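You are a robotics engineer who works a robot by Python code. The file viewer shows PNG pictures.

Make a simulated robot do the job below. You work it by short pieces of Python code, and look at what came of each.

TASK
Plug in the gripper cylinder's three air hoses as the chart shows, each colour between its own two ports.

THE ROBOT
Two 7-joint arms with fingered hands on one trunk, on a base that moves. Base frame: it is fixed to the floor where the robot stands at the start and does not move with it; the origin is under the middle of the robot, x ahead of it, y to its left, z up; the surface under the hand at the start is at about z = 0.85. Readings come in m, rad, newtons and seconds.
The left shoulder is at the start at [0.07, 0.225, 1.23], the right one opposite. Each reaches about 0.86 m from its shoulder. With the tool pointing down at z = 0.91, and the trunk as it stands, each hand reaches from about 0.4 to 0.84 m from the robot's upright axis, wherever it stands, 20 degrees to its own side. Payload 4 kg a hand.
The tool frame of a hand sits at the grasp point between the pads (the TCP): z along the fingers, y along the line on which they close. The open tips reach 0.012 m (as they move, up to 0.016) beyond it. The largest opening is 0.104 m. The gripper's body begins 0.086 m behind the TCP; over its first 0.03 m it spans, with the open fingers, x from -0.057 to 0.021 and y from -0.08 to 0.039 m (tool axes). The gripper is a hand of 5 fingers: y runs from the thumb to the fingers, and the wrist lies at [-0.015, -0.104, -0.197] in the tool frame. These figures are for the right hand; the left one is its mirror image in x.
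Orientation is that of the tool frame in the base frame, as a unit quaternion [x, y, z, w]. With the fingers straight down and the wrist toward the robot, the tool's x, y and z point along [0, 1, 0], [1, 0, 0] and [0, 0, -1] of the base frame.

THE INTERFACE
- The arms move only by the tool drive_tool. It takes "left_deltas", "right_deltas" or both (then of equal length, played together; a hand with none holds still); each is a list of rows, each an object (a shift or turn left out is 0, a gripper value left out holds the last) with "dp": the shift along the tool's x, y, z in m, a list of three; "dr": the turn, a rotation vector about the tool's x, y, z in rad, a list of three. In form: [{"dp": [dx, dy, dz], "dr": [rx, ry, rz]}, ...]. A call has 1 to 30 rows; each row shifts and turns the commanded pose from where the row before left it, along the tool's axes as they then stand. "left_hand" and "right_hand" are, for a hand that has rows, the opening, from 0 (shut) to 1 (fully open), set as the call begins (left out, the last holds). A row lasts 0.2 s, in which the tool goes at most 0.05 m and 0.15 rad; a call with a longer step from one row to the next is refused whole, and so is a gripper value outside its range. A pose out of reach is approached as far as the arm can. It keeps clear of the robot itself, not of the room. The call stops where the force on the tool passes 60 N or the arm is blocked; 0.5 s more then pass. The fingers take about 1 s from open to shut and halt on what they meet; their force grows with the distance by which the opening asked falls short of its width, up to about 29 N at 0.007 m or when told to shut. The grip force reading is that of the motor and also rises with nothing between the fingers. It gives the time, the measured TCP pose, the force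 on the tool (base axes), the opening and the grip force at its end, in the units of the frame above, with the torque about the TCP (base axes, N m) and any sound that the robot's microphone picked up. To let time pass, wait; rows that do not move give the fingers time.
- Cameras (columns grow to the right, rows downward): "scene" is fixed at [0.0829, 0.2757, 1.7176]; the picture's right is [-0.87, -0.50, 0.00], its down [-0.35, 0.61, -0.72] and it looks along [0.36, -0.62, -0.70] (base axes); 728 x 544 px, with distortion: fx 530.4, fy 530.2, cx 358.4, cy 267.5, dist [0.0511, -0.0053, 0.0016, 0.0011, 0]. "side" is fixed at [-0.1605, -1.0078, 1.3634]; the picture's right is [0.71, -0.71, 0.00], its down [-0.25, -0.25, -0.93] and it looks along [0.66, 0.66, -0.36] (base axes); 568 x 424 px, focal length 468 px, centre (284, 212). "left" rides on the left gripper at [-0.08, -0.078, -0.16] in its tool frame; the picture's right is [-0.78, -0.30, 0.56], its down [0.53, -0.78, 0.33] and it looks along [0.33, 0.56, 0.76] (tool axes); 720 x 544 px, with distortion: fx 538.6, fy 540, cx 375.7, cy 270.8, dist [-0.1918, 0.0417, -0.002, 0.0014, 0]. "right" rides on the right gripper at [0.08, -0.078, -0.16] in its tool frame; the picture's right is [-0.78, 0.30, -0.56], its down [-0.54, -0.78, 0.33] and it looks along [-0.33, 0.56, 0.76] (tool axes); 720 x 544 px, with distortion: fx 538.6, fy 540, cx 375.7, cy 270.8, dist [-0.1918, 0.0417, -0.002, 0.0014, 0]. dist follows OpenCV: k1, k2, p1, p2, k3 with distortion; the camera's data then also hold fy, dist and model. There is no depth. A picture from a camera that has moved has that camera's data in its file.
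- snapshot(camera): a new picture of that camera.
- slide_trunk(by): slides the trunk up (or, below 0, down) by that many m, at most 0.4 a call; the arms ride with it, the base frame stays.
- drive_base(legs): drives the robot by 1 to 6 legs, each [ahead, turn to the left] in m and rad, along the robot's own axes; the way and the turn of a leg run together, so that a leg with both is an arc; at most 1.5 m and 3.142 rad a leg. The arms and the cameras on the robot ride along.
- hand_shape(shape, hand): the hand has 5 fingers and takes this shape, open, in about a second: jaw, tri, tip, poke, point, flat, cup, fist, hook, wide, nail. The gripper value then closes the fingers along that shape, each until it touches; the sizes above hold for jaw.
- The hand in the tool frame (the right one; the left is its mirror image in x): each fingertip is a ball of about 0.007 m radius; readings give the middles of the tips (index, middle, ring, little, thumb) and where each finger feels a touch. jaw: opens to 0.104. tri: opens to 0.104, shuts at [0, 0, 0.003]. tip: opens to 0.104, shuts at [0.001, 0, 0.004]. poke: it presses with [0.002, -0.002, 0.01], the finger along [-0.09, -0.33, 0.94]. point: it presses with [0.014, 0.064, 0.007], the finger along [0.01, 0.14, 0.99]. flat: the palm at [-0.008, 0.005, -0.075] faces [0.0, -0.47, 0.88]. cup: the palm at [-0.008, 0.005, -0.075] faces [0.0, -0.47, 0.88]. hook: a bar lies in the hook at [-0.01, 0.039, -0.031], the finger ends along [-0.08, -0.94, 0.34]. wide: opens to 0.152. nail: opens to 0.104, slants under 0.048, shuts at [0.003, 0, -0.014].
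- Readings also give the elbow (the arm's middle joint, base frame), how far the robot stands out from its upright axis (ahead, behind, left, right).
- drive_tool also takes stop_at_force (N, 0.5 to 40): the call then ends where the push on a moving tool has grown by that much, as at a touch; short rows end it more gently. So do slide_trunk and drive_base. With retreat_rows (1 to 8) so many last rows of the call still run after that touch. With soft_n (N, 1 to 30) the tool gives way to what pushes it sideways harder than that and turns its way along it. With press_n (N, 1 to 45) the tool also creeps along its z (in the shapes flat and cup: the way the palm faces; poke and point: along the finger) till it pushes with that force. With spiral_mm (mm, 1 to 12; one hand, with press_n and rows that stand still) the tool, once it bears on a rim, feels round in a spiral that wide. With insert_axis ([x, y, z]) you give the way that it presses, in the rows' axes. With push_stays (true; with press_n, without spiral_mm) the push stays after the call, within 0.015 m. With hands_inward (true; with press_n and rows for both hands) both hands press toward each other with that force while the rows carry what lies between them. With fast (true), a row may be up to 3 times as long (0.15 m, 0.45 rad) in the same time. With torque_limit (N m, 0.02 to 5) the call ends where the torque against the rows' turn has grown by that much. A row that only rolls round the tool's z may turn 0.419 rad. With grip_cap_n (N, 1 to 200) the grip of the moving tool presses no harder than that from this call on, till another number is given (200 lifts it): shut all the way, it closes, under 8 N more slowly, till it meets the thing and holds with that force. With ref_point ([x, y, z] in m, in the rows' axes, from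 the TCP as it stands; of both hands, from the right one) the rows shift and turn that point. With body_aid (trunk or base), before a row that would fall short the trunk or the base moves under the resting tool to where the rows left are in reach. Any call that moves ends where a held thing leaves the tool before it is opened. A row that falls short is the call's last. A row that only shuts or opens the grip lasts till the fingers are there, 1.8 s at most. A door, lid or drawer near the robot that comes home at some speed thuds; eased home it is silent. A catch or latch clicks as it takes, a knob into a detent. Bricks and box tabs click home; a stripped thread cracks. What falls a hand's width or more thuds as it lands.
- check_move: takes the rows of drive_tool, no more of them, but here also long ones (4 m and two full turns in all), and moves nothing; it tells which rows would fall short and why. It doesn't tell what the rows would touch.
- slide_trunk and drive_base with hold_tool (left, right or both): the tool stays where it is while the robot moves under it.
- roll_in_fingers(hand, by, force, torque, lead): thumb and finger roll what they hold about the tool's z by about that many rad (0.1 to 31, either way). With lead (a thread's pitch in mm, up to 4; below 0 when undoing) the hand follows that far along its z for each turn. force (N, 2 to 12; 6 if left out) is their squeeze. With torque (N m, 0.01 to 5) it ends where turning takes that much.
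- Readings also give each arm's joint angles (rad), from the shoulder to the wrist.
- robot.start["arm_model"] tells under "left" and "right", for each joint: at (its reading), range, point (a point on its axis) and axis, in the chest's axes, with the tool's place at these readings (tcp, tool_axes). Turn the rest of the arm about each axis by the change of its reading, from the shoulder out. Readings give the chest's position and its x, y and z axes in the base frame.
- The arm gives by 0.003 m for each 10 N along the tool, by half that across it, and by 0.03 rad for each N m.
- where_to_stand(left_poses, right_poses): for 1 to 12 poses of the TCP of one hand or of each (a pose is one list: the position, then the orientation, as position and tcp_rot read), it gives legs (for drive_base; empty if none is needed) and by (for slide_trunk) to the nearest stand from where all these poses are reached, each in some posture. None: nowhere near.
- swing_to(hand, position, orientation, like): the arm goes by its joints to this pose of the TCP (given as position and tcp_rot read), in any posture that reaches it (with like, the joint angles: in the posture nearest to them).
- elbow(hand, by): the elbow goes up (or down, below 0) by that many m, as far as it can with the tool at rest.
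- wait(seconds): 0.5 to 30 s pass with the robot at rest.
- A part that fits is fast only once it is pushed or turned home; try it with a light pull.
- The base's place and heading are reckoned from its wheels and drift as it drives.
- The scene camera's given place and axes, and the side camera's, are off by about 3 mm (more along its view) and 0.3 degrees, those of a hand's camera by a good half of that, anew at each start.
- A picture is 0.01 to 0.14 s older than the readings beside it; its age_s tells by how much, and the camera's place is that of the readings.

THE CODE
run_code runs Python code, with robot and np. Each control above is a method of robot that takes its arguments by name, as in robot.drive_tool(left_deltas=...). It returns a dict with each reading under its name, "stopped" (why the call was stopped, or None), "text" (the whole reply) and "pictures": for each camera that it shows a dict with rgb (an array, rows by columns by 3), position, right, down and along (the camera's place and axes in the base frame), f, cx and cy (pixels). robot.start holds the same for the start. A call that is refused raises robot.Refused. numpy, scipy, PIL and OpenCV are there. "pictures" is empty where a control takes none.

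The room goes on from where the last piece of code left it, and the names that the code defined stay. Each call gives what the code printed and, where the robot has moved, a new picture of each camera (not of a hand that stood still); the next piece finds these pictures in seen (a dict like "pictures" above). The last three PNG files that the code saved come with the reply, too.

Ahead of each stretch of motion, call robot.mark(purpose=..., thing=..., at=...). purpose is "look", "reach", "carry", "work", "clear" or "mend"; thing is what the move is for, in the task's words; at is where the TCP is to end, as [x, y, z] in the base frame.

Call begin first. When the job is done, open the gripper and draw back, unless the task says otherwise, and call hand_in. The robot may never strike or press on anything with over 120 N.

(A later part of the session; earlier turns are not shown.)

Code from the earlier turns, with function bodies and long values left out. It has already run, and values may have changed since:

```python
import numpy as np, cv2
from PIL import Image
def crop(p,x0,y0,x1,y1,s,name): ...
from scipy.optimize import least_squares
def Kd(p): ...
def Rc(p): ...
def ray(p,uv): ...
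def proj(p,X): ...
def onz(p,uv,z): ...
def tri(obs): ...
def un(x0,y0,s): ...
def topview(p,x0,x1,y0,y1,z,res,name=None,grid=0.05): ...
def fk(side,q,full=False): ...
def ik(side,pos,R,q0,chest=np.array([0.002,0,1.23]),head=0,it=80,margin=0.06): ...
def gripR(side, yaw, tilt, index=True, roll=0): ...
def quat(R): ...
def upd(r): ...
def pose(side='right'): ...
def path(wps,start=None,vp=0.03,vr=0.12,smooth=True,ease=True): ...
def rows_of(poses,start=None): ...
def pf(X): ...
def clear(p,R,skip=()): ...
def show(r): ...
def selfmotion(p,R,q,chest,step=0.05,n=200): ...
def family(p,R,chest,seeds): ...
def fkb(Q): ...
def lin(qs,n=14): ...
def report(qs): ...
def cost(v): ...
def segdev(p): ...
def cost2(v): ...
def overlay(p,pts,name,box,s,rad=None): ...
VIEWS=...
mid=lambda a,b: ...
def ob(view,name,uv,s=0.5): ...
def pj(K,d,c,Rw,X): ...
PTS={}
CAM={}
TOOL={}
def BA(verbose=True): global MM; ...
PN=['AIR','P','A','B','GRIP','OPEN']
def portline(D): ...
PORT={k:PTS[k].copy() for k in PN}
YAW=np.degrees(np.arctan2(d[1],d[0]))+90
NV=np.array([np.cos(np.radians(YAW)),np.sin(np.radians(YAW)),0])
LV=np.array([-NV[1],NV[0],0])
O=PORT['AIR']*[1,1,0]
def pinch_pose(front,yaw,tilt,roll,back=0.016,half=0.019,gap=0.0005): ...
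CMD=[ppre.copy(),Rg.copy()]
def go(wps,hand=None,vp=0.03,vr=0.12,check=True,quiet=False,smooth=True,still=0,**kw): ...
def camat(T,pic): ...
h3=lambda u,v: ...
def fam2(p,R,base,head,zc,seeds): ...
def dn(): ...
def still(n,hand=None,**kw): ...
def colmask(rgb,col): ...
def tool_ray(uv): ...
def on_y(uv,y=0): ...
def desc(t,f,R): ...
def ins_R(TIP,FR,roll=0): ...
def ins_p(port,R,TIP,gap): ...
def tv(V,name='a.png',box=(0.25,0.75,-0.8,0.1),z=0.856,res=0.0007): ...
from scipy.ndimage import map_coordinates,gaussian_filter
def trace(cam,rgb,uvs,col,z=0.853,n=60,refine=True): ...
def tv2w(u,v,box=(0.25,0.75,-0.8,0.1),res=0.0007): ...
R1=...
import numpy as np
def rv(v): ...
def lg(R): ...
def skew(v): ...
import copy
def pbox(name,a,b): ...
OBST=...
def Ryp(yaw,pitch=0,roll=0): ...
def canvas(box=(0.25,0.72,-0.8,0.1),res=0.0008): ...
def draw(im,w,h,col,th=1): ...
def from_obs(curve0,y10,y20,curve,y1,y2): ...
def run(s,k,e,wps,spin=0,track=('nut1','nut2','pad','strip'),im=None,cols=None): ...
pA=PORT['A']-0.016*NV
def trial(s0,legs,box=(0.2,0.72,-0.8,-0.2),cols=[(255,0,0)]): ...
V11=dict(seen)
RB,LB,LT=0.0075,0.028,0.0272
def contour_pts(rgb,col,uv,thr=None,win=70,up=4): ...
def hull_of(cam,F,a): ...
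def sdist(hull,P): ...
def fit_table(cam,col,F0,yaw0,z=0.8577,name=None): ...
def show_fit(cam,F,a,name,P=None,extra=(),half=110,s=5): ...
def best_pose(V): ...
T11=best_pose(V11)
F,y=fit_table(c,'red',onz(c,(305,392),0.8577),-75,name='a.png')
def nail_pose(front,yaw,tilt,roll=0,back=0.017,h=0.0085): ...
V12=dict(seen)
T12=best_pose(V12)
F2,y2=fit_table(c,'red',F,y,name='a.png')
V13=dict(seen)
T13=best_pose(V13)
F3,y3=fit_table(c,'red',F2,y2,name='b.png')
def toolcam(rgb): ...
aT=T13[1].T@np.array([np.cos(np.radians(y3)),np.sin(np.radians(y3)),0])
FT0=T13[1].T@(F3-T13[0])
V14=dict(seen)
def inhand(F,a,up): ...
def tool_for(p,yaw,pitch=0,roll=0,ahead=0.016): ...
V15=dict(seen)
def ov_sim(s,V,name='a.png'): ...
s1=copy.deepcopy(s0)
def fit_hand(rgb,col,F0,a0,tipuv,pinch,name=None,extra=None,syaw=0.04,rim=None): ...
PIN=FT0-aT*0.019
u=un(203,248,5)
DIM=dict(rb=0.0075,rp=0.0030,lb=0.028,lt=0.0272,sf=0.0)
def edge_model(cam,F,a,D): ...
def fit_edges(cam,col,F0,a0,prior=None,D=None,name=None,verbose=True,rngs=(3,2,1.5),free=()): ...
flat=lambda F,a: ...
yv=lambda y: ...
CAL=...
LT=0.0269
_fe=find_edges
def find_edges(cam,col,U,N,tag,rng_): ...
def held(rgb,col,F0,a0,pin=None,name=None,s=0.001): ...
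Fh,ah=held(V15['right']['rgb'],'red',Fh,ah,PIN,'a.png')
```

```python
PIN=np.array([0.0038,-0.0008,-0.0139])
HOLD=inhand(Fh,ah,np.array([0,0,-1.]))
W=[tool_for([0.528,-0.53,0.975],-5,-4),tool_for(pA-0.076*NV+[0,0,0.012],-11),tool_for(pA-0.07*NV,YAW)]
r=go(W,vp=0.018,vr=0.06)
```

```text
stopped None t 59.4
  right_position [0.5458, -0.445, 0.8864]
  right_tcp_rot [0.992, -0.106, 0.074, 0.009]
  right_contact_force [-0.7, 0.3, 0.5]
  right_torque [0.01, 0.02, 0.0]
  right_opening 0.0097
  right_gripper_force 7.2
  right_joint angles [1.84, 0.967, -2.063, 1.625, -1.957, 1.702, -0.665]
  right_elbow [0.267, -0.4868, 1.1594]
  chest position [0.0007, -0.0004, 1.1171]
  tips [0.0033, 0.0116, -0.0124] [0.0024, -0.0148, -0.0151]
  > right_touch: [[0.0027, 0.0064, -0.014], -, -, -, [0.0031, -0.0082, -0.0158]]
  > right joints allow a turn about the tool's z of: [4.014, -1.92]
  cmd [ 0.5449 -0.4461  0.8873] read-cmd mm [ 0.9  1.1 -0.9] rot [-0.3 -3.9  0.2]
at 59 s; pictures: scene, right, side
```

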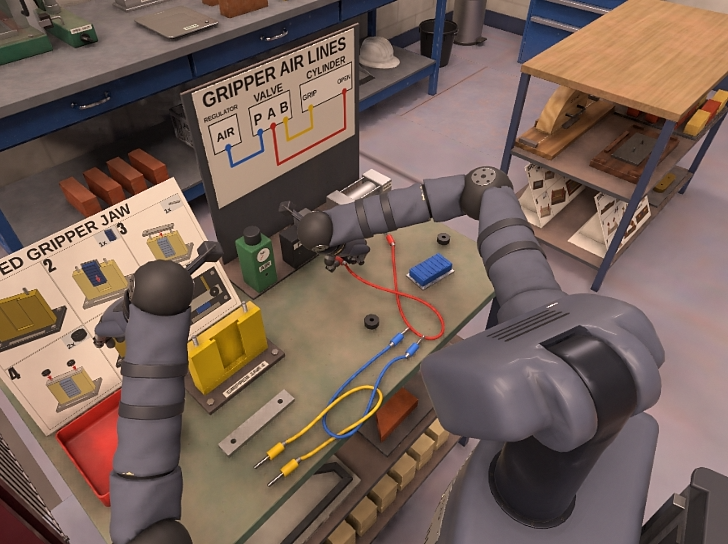

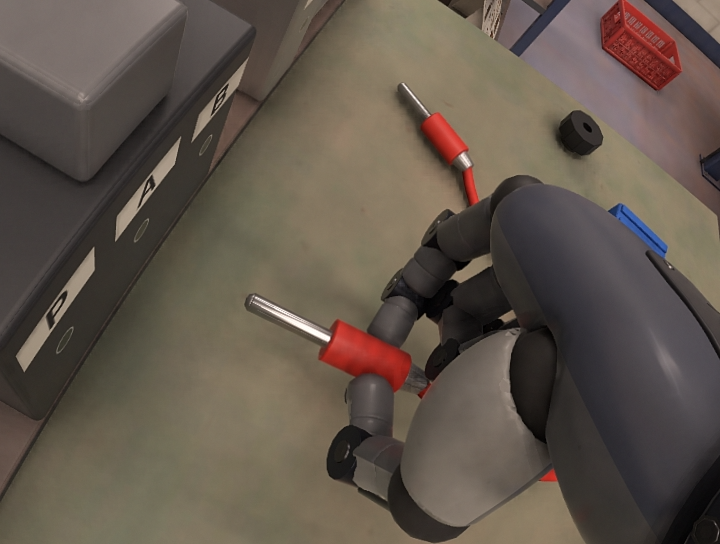

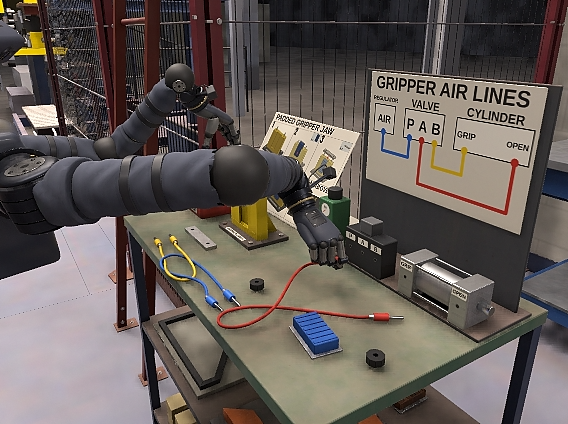

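```python
V16=dict(seen);T16=best_pose(V16)
held(V16['right']['rgb'],'red',Fh,ah);Fh,ah=held(V16['right']['rgb'],'red',Fh,ah,PIN,'a.png')
overlay(camat(T16,V16['right']),[PORT[k] for k in PN[1:4]],'b.png',(40,110,240,380),4)
crop(V16['side'],290,225,410,295,10,'c.png')
```

```text
F [ 0.0241 -0.0017 -0.0138] tip [ 0.0508 -0.0008 -0.0108] pinch [ 0.0052 -0.0023 -0.0159] tilt 6.3 yaw 1.9
   res {np.str_('bs'): (-0.26, 3), np.str_('fr'): (-0.13, 5), np.str_('ps'): (0.23, 7), np.str_('rr'): (-0.03, 13)} cost 17.0 {}
origin 210 250
F [ 0.0229 -0.0004 -0.0114] tip [ 0.0494  0.0008 -0.0075] pinch [ 0.0041 -0.0013 -0.0142] tilt 8.4 yaw 2.6
at 59 s; pictures: a.png, b.png, c.png
```

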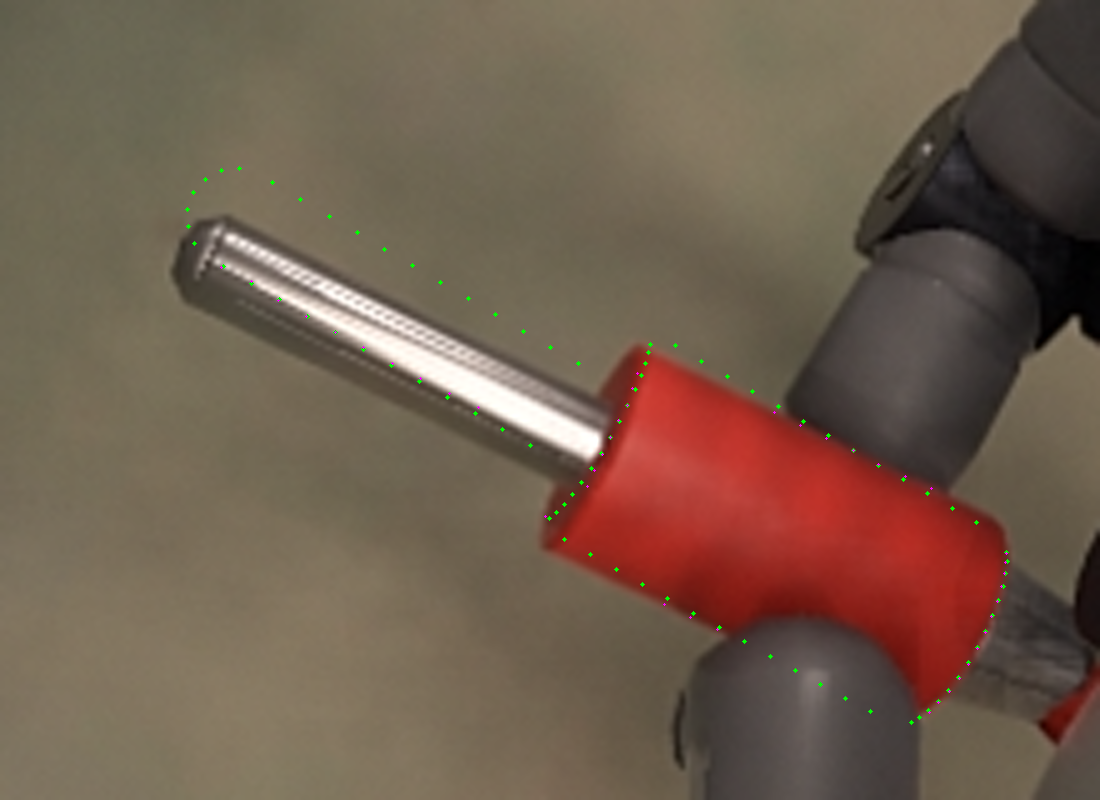

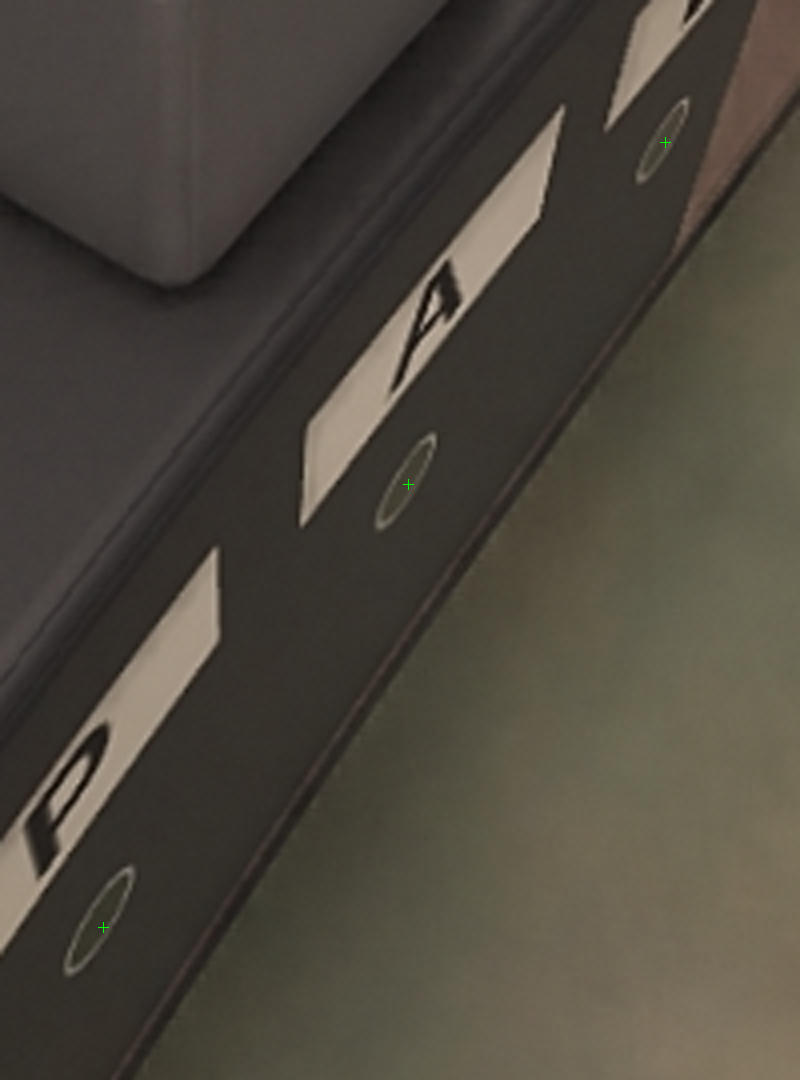

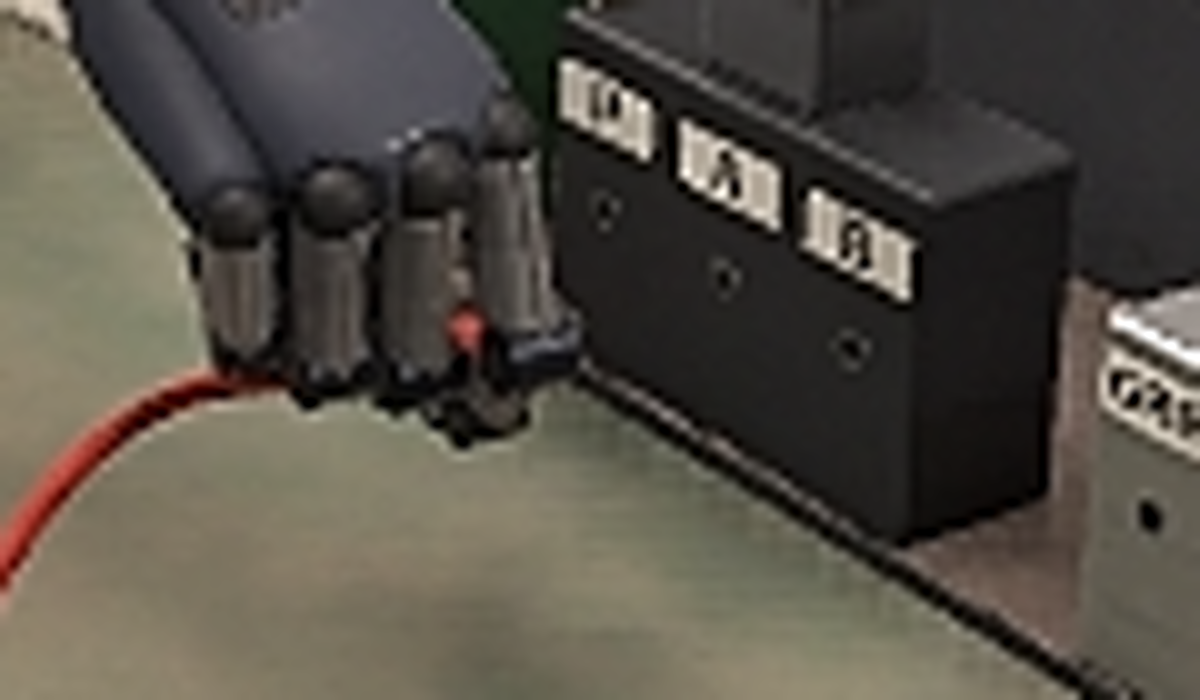

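```python
def init_hand(rgb,col,F0,a0):
    cam=toolcam(rgb);P=contour_pts(rgb,col,proj(cam,F0))[::3];t0=np.arctan2(a0[2],a0[0])
    def mk(x): a=np.array([np.cos(t0)*np.cos(x[2]),np.sin(x[2]),np.sin(t0)*np.cos(x[2])]);return F0+[x[0],x[1],0],a
    x=np.array([0,0,np.arcsin(a0[1])])
    for sc_ in (5,2,0.8):
        Q=P[np.abs(sdist(hull_of(cam,*mk(x)),P))<3*sc_];f=lambda x:sdist(hull_of(cam,*mk(x)),Q)
        x=least_squares(f,x,loss='cauchy',f_scale=sc_,x_scale=[1e-3,1e-3,.03],jac=lambda x:np.array([(f(x+h)-f(x-h))/2e-4 for h in np.eye(3)*1e-4]).T).x
    return mk(x)
def measure(V,col,F0,a0,name='a.png'):
    rgb=V['right']['rgb'];Fi,ai=init_hand(rgb,col,F0,a0);Fi,ai=held(rgb,col,Fi,ai,PIN);held(rgb,col,Fi,ai);return held(rgb,col,Fi,ai,PIN,name)
Fh,ah=measure(V16,'red',Fh,ah)
b16=un(40,110,4);VIEWS['h16']=(V16['right'],pose())
ob('h16','P',b16(100,920),.3);ob('h16','A',b16(406,481),.3);ob('h16','B',b16(663,141),.3)
crop(V16['right'],540,90,620,170,8,'b.png')
```

```text
F [ 0.0223 -0.0011 -0.0101] tip [ 0.0488 -0.0017 -0.0056] pinch [ 0.0036 -0.0006 -0.0134] tilt 9.8 yaw -1.4
F [ 0.022  -0.0008 -0.0097] tip [ 0.0485 -0.0014 -0.0049] pinch [ 0.0034 -0.0004 -0.0131] tilt 10.2 yaw -1.2
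   res {np.str_('bs'): (-0.05, 19), np.str_('fr'): (0.07, 13), np.str_('ps'): (0.11, 15), np.str_('rr'): (0.03, 14)} cost 9.1 {}
origin 208 254
F [ 0.0223 -0.0011 -0.0102] tip [ 0.0488 -0.0018 -0.0056] pinch [ 0.0036 -0.0006 -0.0134] tilt 9.8 yaw -1.4
at 59 s; pictures: a.png, b.png
```

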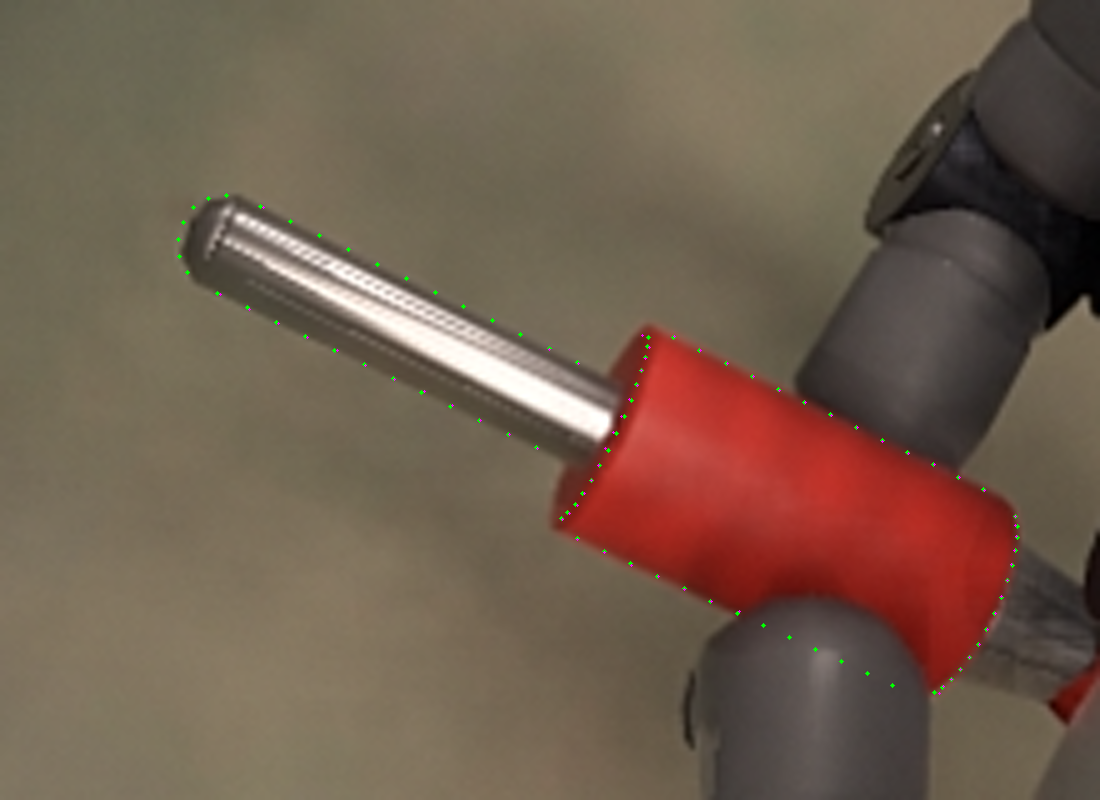

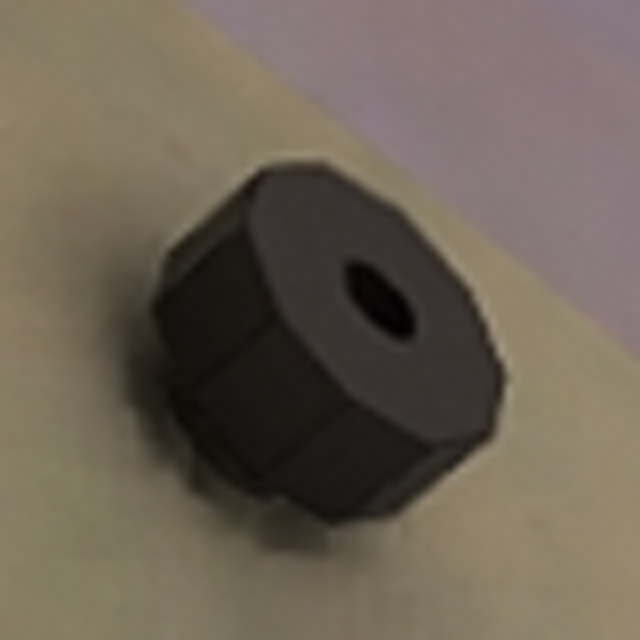

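```python
ob('h16','nut2',un(540,90,8)(381,300))
def rebase():
    global PORT,YAW,NV,LV,O
    PORT={k:PTS[k].copy() for k in PN}
BA();rebase();print(PORT)
print('true-cmd',TOOL['h16'][0]-CMD[0],lg(TOOL['h16'][1]@CMD[1].T))
CMD[:]=[TOOL['h16'][0].copy(),TOOL['h16'][1].copy()]
def aim(port,gap,F,a,R=None):
    R=CMD[1] if R is None else R;w=R@a;ax=np.cross(w,NV);s_=np.linalg.norm(ax)
    R=rv(ax/s_*np.arcsin(s_))@R
    return PORT[port]-(gap+0.030)*NV-R@F,R
robot.mark(purpose='carry',thing='red air hose',at=[float(x) for x in aim('A',-0.03,Fh,ah)[0]])
r=go([aim('A',0.008,Fh,ah)],vp=0.01,vr=0.03)
```

```text
scene d [0.4 1.8 1.2] [-0.8 -1.3  1.2] res {}
side d [ 1.4  0.4 -2.9] [-4.2  4.6  3.5] res {}
h0 d [ 0.6 -0.9 -0.4] [ 0.6  0.9 -0.1] res {}
h1 d [-0.6 -0.1 -0.2] [-1.9 -2.1  0.2] res {}
h2 d [ 0.3 -1.4  0.2] [-0.4  1.  -0.8] res {'pl1': [-1.2, -0.3]}
h3 d [ 0.2 -0.2  0.1] [0.5 0.6 1.1] res {}
h6 d [ 0.2 -0.6  0.3] [-0.2  0.3 -0.5] res {}
h7 d [ 0.8  0.5 -0.4] [-0.3 -0.6 -0.3] res {}
h10 d [ 0.6 -0.4  0.1] [ 1.   0.2 -0.4] res {}
h16 d [ 0.6 -1.   0.7] [ 0.8 -0.1  1. ] res {}
cost 29.727003058486588 M [ 0.1  1.1 -0.7  0.6 -1.8  1.7] E [-2.1  0.9  2.1 -0.9  2.2 -1.5]
{'AIR': array([ 0.6658, -0.3307,  0.9   ]), 'P': array([ 0.6431, -0.4259,  0.8999]), 'A': array([ 0.6334, -0.4667,  0.9   ]), 'B': array([ 0.6237, -0.5074,  0.9   ]), 'GRIP': array([ 0.603 , -0.5939,  0.9   ]), 'OPEN': array([ 0.5734, -0.7182,  0.8999])}
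true-cmd [ 0.0014  0.0001 -0.0001] [ 0.0007 -0.0039 -0.0006]
stopped None t 60.9
  right_position [0.5772, -0.4545, 0.8853]
  right_tcp_rot [0.988, -0.127, 0.086, 0.014]
  right_contact_force [-0.9, 0.2, 0.5]
  right_torque [0.01, 0.03, 0.03]
  right_opening 0.0097
  right_gripper_force 6.8
  right_joint angles [1.805, 0.897, -2.049, 1.478, -1.953, 1.67, -0.682]
  right_elbow [0.2863, -0.4728, 1.1584]
  chest position [0.0007, -0.0003, 1.1171]
  tips [0.0033, 0.0116, -0.0124] [0.0024, -0.0148, -0.0151]
  > right_touch: [[0.0033, 0.0063, -0.0146], -, -, -, [0.0034, -0.0073, -0.0145]]
  > right joints allow a turn about the tool's z of: [4.014, -1.92]
  cmd [ 0.5766 -0.4539  0.8862] read-cmd mm [ 0.6 -0.6 -0.9] rot [-5.5 -2.4  0.4]
at 61 s; pictures: scene, right, side
```

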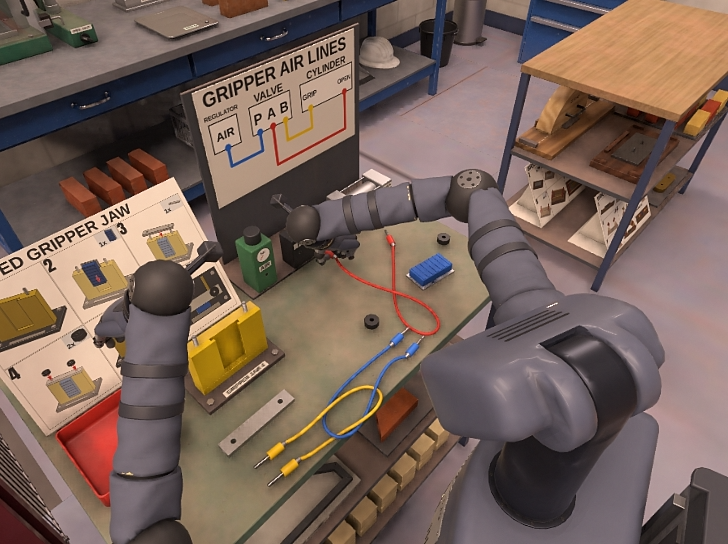

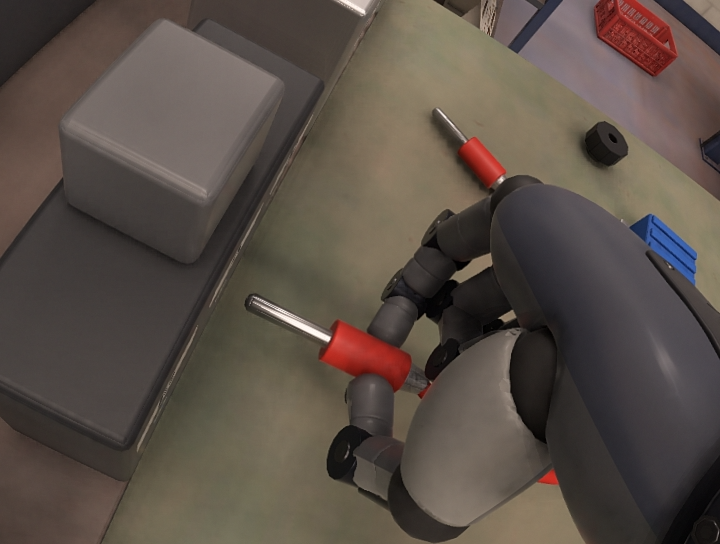

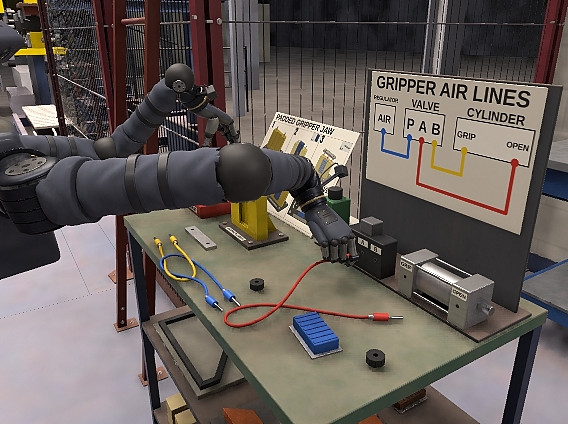

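```python
V17=dict(seen);T17=best_pose(V17);print('read-cmd',T17[0]-CMD[0],lg(T17[1]@CMD[1].T))
Fh,ah=measure(V17,'red',Fh,ah)
def offs(port,F,a,T=None):
    p,R=CMD if T is None else T;tip=p+R@(F+a*0.030)-PORT[port];w=R@a
    print('tip n,l,z mm',(np.array([tip@NV,tip@LV,tip[2]])*1e3).round(1),'dir l,z deg',np.degrees([w@LV,w[2]]).round(1))
offs('A',Fh,ah);offs('A',Fh,ah,T17)
overlay(camat(CMD,V17['right']),[PORT[k] for k in PN[1:4]],'b.png',(120,130,440,470),3)
```

```text
read-cmd [ 0.0003 -0.0012 -0.0007] [-0.0052 -0.0025  0.0008]
F [ 0.022  -0.0009 -0.0098] tip [ 0.0486 -0.0016 -0.0054] pinch [ 0.0033 -0.0003 -0.013 ] tilt 9.6 yaw -1.6
F [ 0.0219 -0.0007 -0.0095] tip [ 0.0484 -0.0013 -0.0049] pinch [ 0.0031 -0.0002 -0.0127] tilt 9.8 yaw -1.4
   res {np.str_('bs'): (-0.05, 20), np.str_('fr'): (0.05, 15), np.str_('ps'): (0.14, 16), np.str_('rr'): (0.08, 14)} cost 8.4 {}
origin 209 254
F [ 0.0221 -0.0009 -0.0099] tip [ 0.0486 -0.0016 -0.0054] pinch [ 0.0033 -0.0004 -0.013 ] tilt 9.5 yaw -1.6
tip n,l,z mm [-8.2 -0.1 -0.2] dir l,z deg [0.2 0.3]
tip n,l,z mm [-7.7 -1.1 -0.7] dir l,z deg [0.2 0.5]
at 61 s; pictures: a.png, b.png
```

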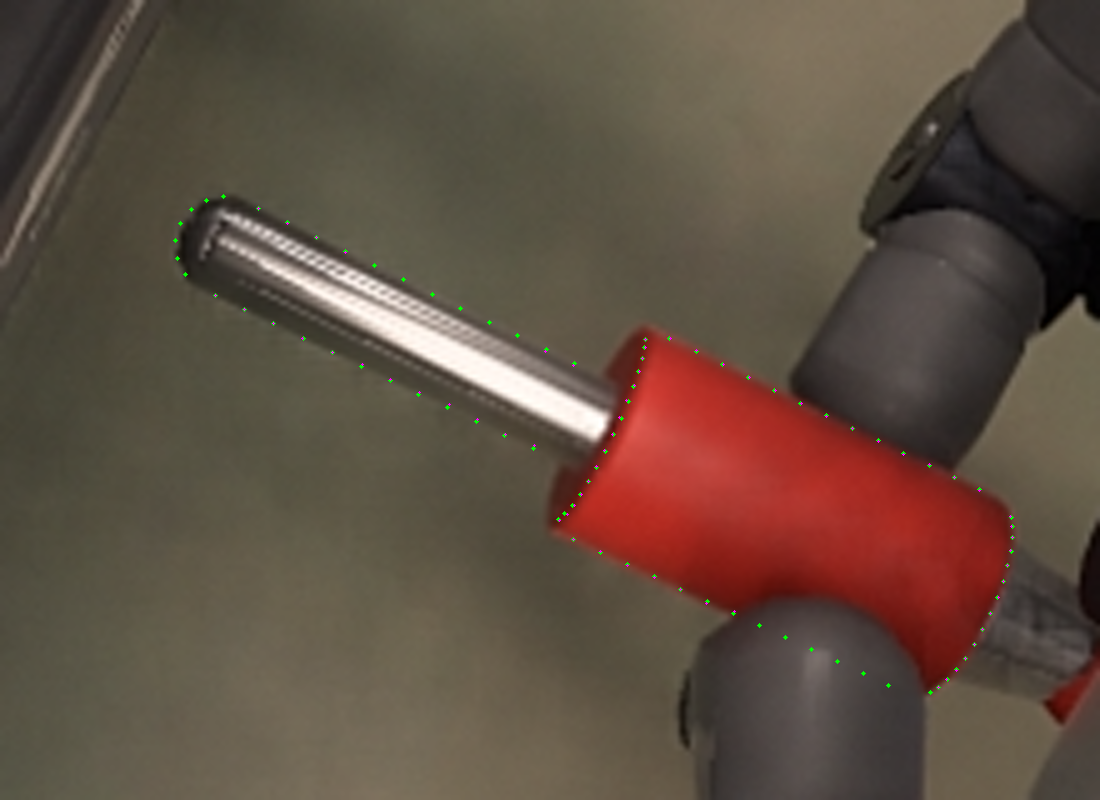

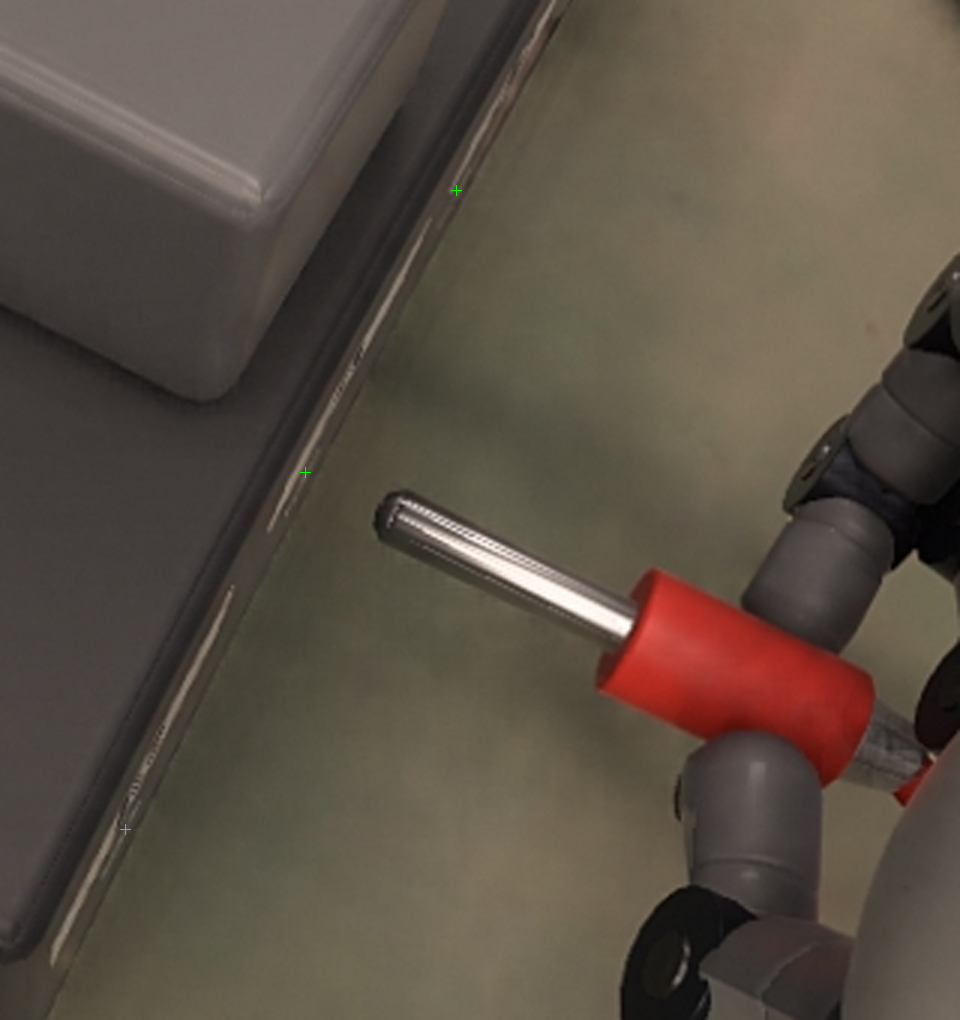

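```python
CMD[0]=CMD[0]-0.0005*LV-[0,0,0.0003]
pin_,Rin=aim('A',-0.031,Fh,ah);pnear,_=aim('A',0.003,Fh,ah)
robot.mark(purpose='work',thing='red air hose',at=[float(x) for x in pin_])
r=go([(pnear,Rin),(pin_,Rin)],vp=0.003,smooth=False,stop_at_force=4.0)
offs('A',Fh,ah,pose())
```

```text
stopped stopped in row 10 (right hand): the force on the tool changed by as much as was asked; the commanded pose now lies on the row's line, as far along as the tool got t 63.6
  right_position [0.5978, -0.4579, 0.8868]
  right_tcp_rot [0.988, -0.127, 0.081, 0.012]
  right_contact_force [-0.6, -0.2, -0.3]
  right_torque [-0.04, -0.01, -0.02]
  right_opening 0.0091
  right_gripper_force 11.3
  right_joint angles [1.782, 0.843, -2.039, 1.361, -1.939, 1.649, -0.745]
  right_elbow [0.3004, -0.4576, 1.1548]
  chest position [0.0006, -0.0002, 1.1171]
  tips [0.0028, 0.0111, -0.0142] [0.0027, -0.0125, -0.0164]
  > right_touch: [[0.003, 0.0073, -0.0139], -, -, -, [0.0024, -0.0079, -0.015]]
  > right joints allow a turn about the tool's z of: [1.396, -1.92]
  > stopped in row 10 (right hand): the force on the tool changed by as much as was asked; the commanded pose now lies on the row's line, as far along as the tool got
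  cmd [ 0.5978 -0.4579  0.8868] read-cmd mm [0. 0. 0.] rot [-1.3  2.6  3.4]
tip n,l,z mm [13.5  0.9  0. ] dir l,z deg [ 0.2 -0.1]
at 64 s; pictures: scene, right, side
```

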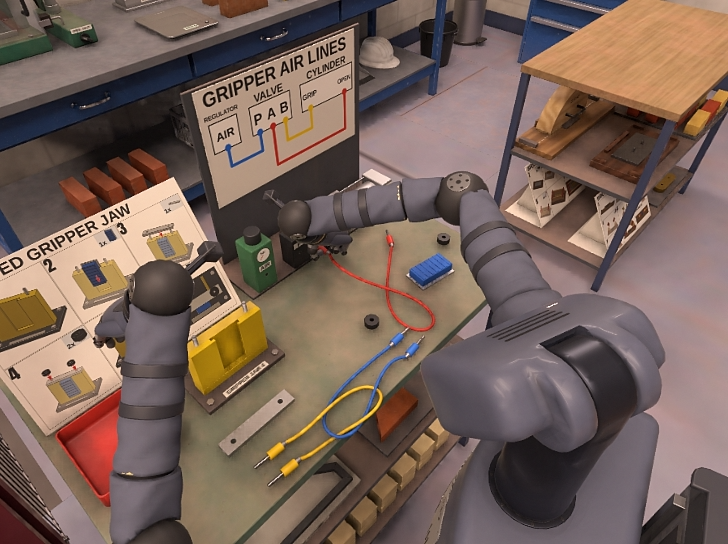

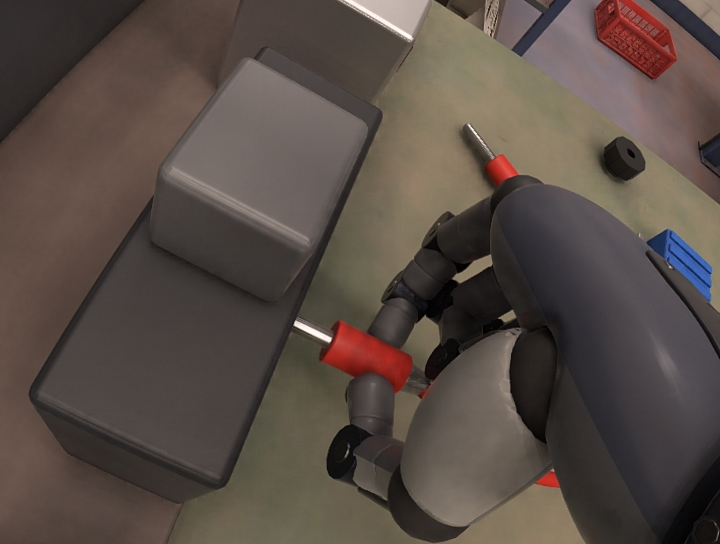

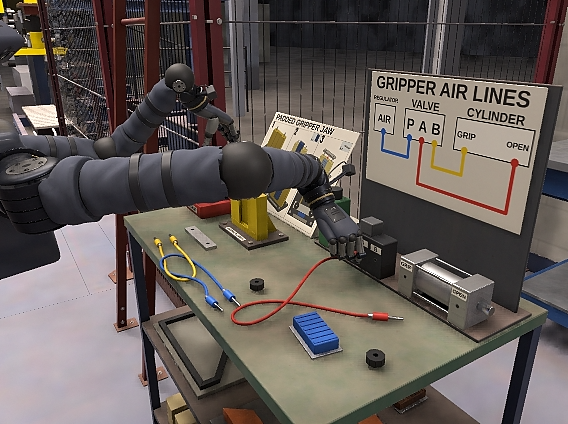

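```python
V18=dict(seen)
CMD[0]=pin_-0.0172*NV
r=go([(pin_+0.002*NV,Rin)],vp=0.002,smooth=False,stop_at_force=14.0)
offs('A',Fh,ah,pose())
```

```text
stopped stopped in row 11 (right hand): the force on the tool changed by as much as was asked; the commanded pose now lies on the row's line, as far along as the tool got t 66.4
  right_position [0.6075, -0.4597, 0.8868]
  right_tcp_rot [0.988, -0.128, 0.082, 0.013]
  right_contact_force [-7.4, 1.4, -0.3]
  right_torque [-0.02, -0.09, 0.02]
  right_opening 0.0078
  right_gripper_force 14.7
  right_joint angles [1.766, 0.812, -2.032, 1.297, -1.936, 1.635, -0.771]
  right_elbow [0.3074, -0.4515, 1.1538]
  chest position [-0.0012, -0.0004, 1.116]
  tips [0.003, 0.0109, -0.0126] [0.0014, -0.0135, -0.0156]
  > right_touch: [[0.0023, 0.0069, -0.0129], -, -, -, [0.0006, -0.0085, -0.0158]]
  > right joints allow a turn about the tool's z of: [1.222, -1.92]
  > stopped in row 11 (right hand): the force on the tool changed by as much as was asked; the commanded pose now lies on the row's line, as far along as the tool got
  cmd [ 0.6075 -0.4597  0.8868] read-cmd mm [0. 0. 0.] rot [-3.3  0.8  1.3]
tip n,l,z mm [23.3  1.3  0.2] dir l,z deg [ 0.1 -0. ]
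at 66 s; pictures: scene, right, side
```

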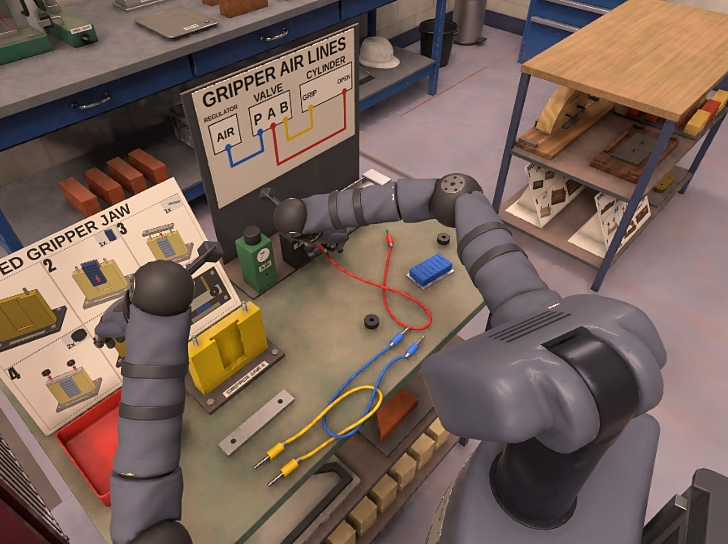

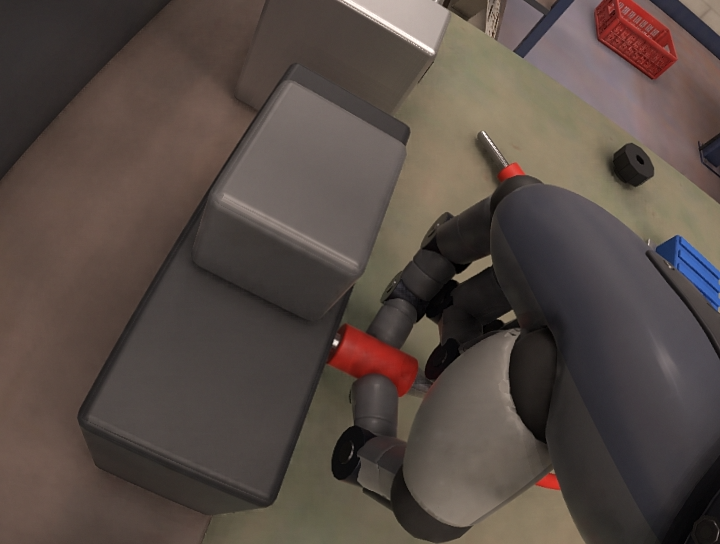

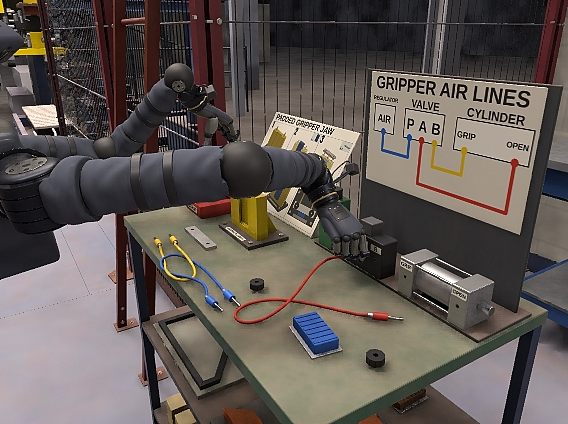

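```python
V19=dict(seen)
show_fit(toolcam(V19['right']['rgb']),Fh,ah,'a.png')
CMD[0]=pin_-0.0060*NV
r=go([(pin_+0.008*NV,Rin)],vp=0.0015,smooth=False,stop_at_force=17.0,grip_cap_n=29)
offs('A',Fh,ah,pose())
```

```text
origin 203 247
stopped None t 68.9
  right_position [0.6174, -0.4628, 0.8866]
  right_tcp_rot [0.988, -0.13, 0.08, 0.013]
  right_contact_force [-14.8, 2.8, -2.4]
  right_torque [-0.05, -0.23, -0.05]
  right_opening 0.0072
  right_gripper_force 29.1
  right_joint angles [1.751, 0.777, -2.026, 1.22, -1.927, 1.623, -0.808]
  right_elbow [0.3161, -0.4405, 1.151]
  chest position [-0.0022, -0.0007, 1.1164]
  tips [0.003, 0.0109, -0.0126] [-0.0007, -0.0117, -0.0163]
  > right_touch: [[0.0028, 0.0073, -0.0135], -, -, -, [-0.0003, -0.008, -0.0153]]
  > right joints allow a turn about the tool's z of: [0.873, -1.92]
  > heard: snap
  cmd [ 0.6225 -0.4645  0.8866] read-cmd mm [-5.1  1.7 -0. ] rot [-2.5  4.8 -2.7]
tip n,l,z mm [33.7  0.4 -0.2] dir l,z deg [-0.2 -0.2]
at 69 s; pictures: scene, right, side, a.png
```

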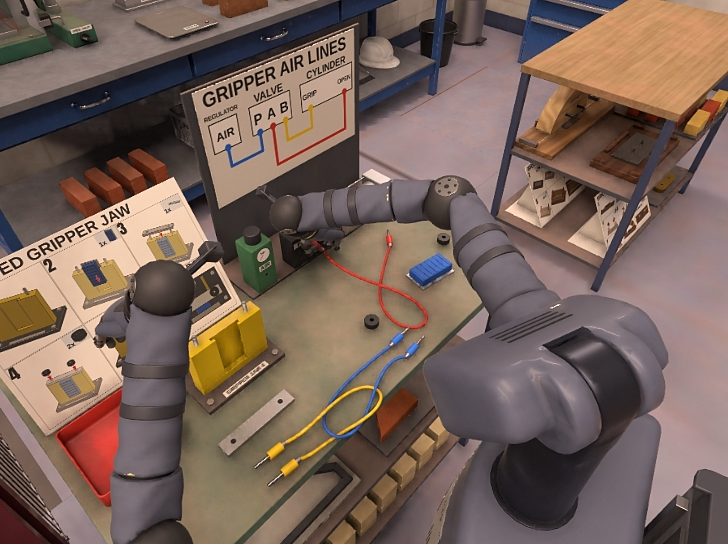

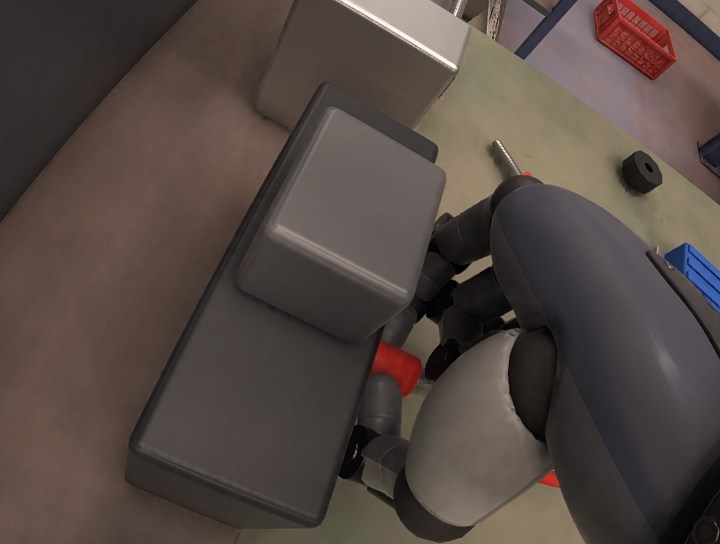

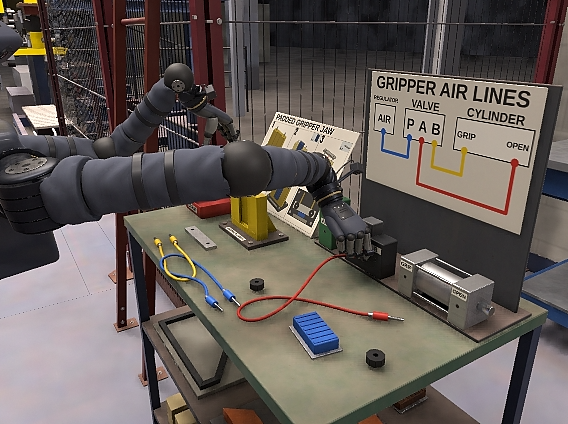

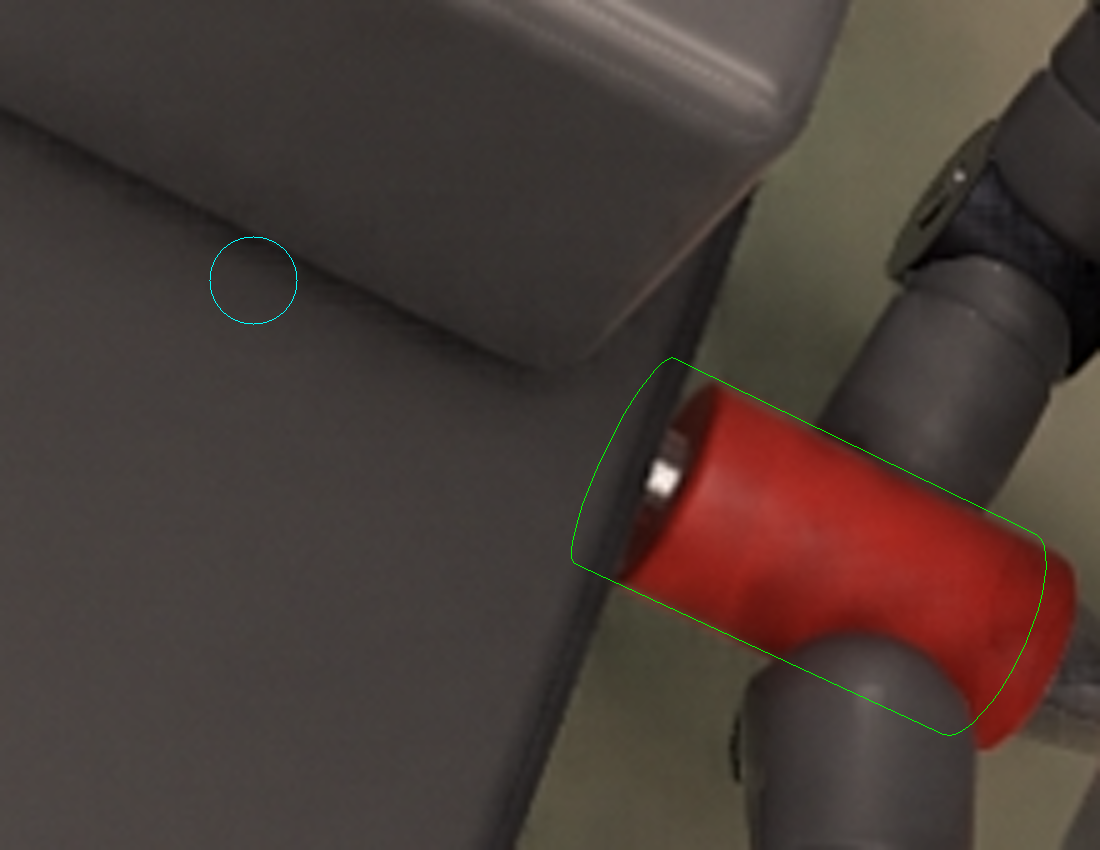

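```python
V20=dict(seen)
r=go([(CMD[0]-0.0098*NV,Rin)],vp=0.003,still=2)
offs('A',Fh,ah,pose());print('pull N',np.array(r['right_mean force'])@NV)
```

```text
stopped None t 70.4
  right_position [0.6158, -0.4633, 0.8858]
  right_tcp_rot [0.988, -0.128, 0.081, 0.012]
  right_contact_force [2.4, -2.0, -1.4]
  right_torque [0.01, 0.07, 0.0]
  right_opening 0.0071
  right_gripper_force 28.9
  right_joint angles [1.761, 0.794, -2.026, 1.257, -1.934, 1.628, -0.796]
  right_elbow [0.3133, -0.4486, 1.1542]
  chest position [0.0005, -0.0029, 1.1175]
  tips [0.0026, 0.0101, -0.0129] [0.0023, -0.0124, -0.0159]
  > right_mean force: [2.79, -2.12, -1.37]
  > right_touch: [[0.003, 0.0071, -0.0125], -, -, -, [0.0021, -0.0076, -0.0151]]
  > right joints allow a turn about the tool's z of: [1.047, -1.92]
  cmd [ 0.613  -0.4622  0.8866] read-cmd mm [ 2.8 -1.1 -0.8] rot [-1.1  2.6  1.4]
tip n,l,z mm [32.2 -0.3 -1. ] dir l,z deg [ 0.1 -0.1]
pull N 3.2021822659793777
at 70 s; pictures: scene, side
```

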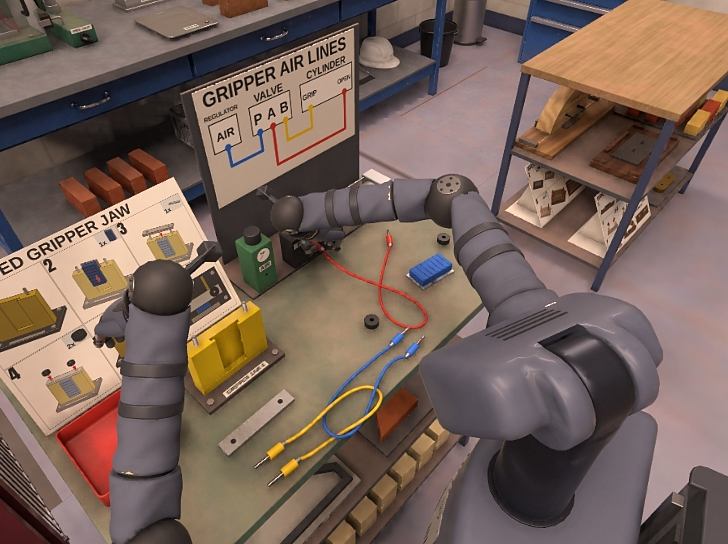

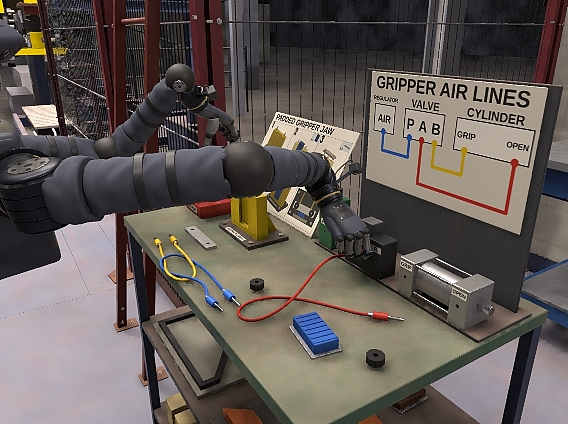

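```python
V21=dict(seen)
c=camat(CMD,V20['right']);c=CAM['h16']
F1,y1=fit_table(c,'red',onz(c,(432,120),0.8577),-48,name='b.png');print(F1,y1)
crop(V21['side'],340,295,420,335,10,'c.png')
print(proj(CAM['side'],np.array([F1+yv(y1)*LT,F1,F1-yv(y1)*LB])))
s2=copy.deepcopy(s1);s2.obst=[o for o in OBST]
run(s2,0,1,[([0.528,-0.53,0.975],-5,-4),(pA-0.076*NV+[0,0,0.012],-11),(pA-0.04*NV,YAW)])
OB2=[o for o in OBST if o[0] not in('valve','cyl','reg')];s2.obst=OB2
run(s2,0,1,[(pA,YAW)]);ov_sim(s2,V21)
```

```text
origin 313 28
[ 0.5137 -0.6171  0.8577] -40.662887501726765
[[402.3959 316.1531]
 [388.4435 316.8247]
 [373.8532 317.5269]]
   {'nut1': (0, np.float64(0.017)), 'nut2': (0, np.float64(0.101)), 'pad': (0, np.float64(0.019)), 'strip': (0, np.float64(0.249))} F,M [0.666 0.05 ]
   plug 0 [ 0.503 -0.61   0.856] yaw -48 pitch 2 n,l [-0.094 -0.309]
   plug 1 [ 0.579 -0.454  0.9  ] yaw -13 pitch 0 n,l [-0.056 -0.14 ]
   {'nut1': (0, np.float64(0.011)), 'nut2': (0, np.float64(0.101)), 'pad': (0, np.float64(0.032)), 'strip': (0, np.float64(0.248))} F,M [0.432 0.023]
   plug 0 [ 0.501 -0.608  0.856] yaw -55 pitch 2 n,l [-0.096 -0.307]
   plug 1 [ 0.617 -0.463  0.9  ] yaw -13 pitch 0 n,l [-0.016 -0.14 ]
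at 70 s; pictures: b.png, c.png, a.png
```

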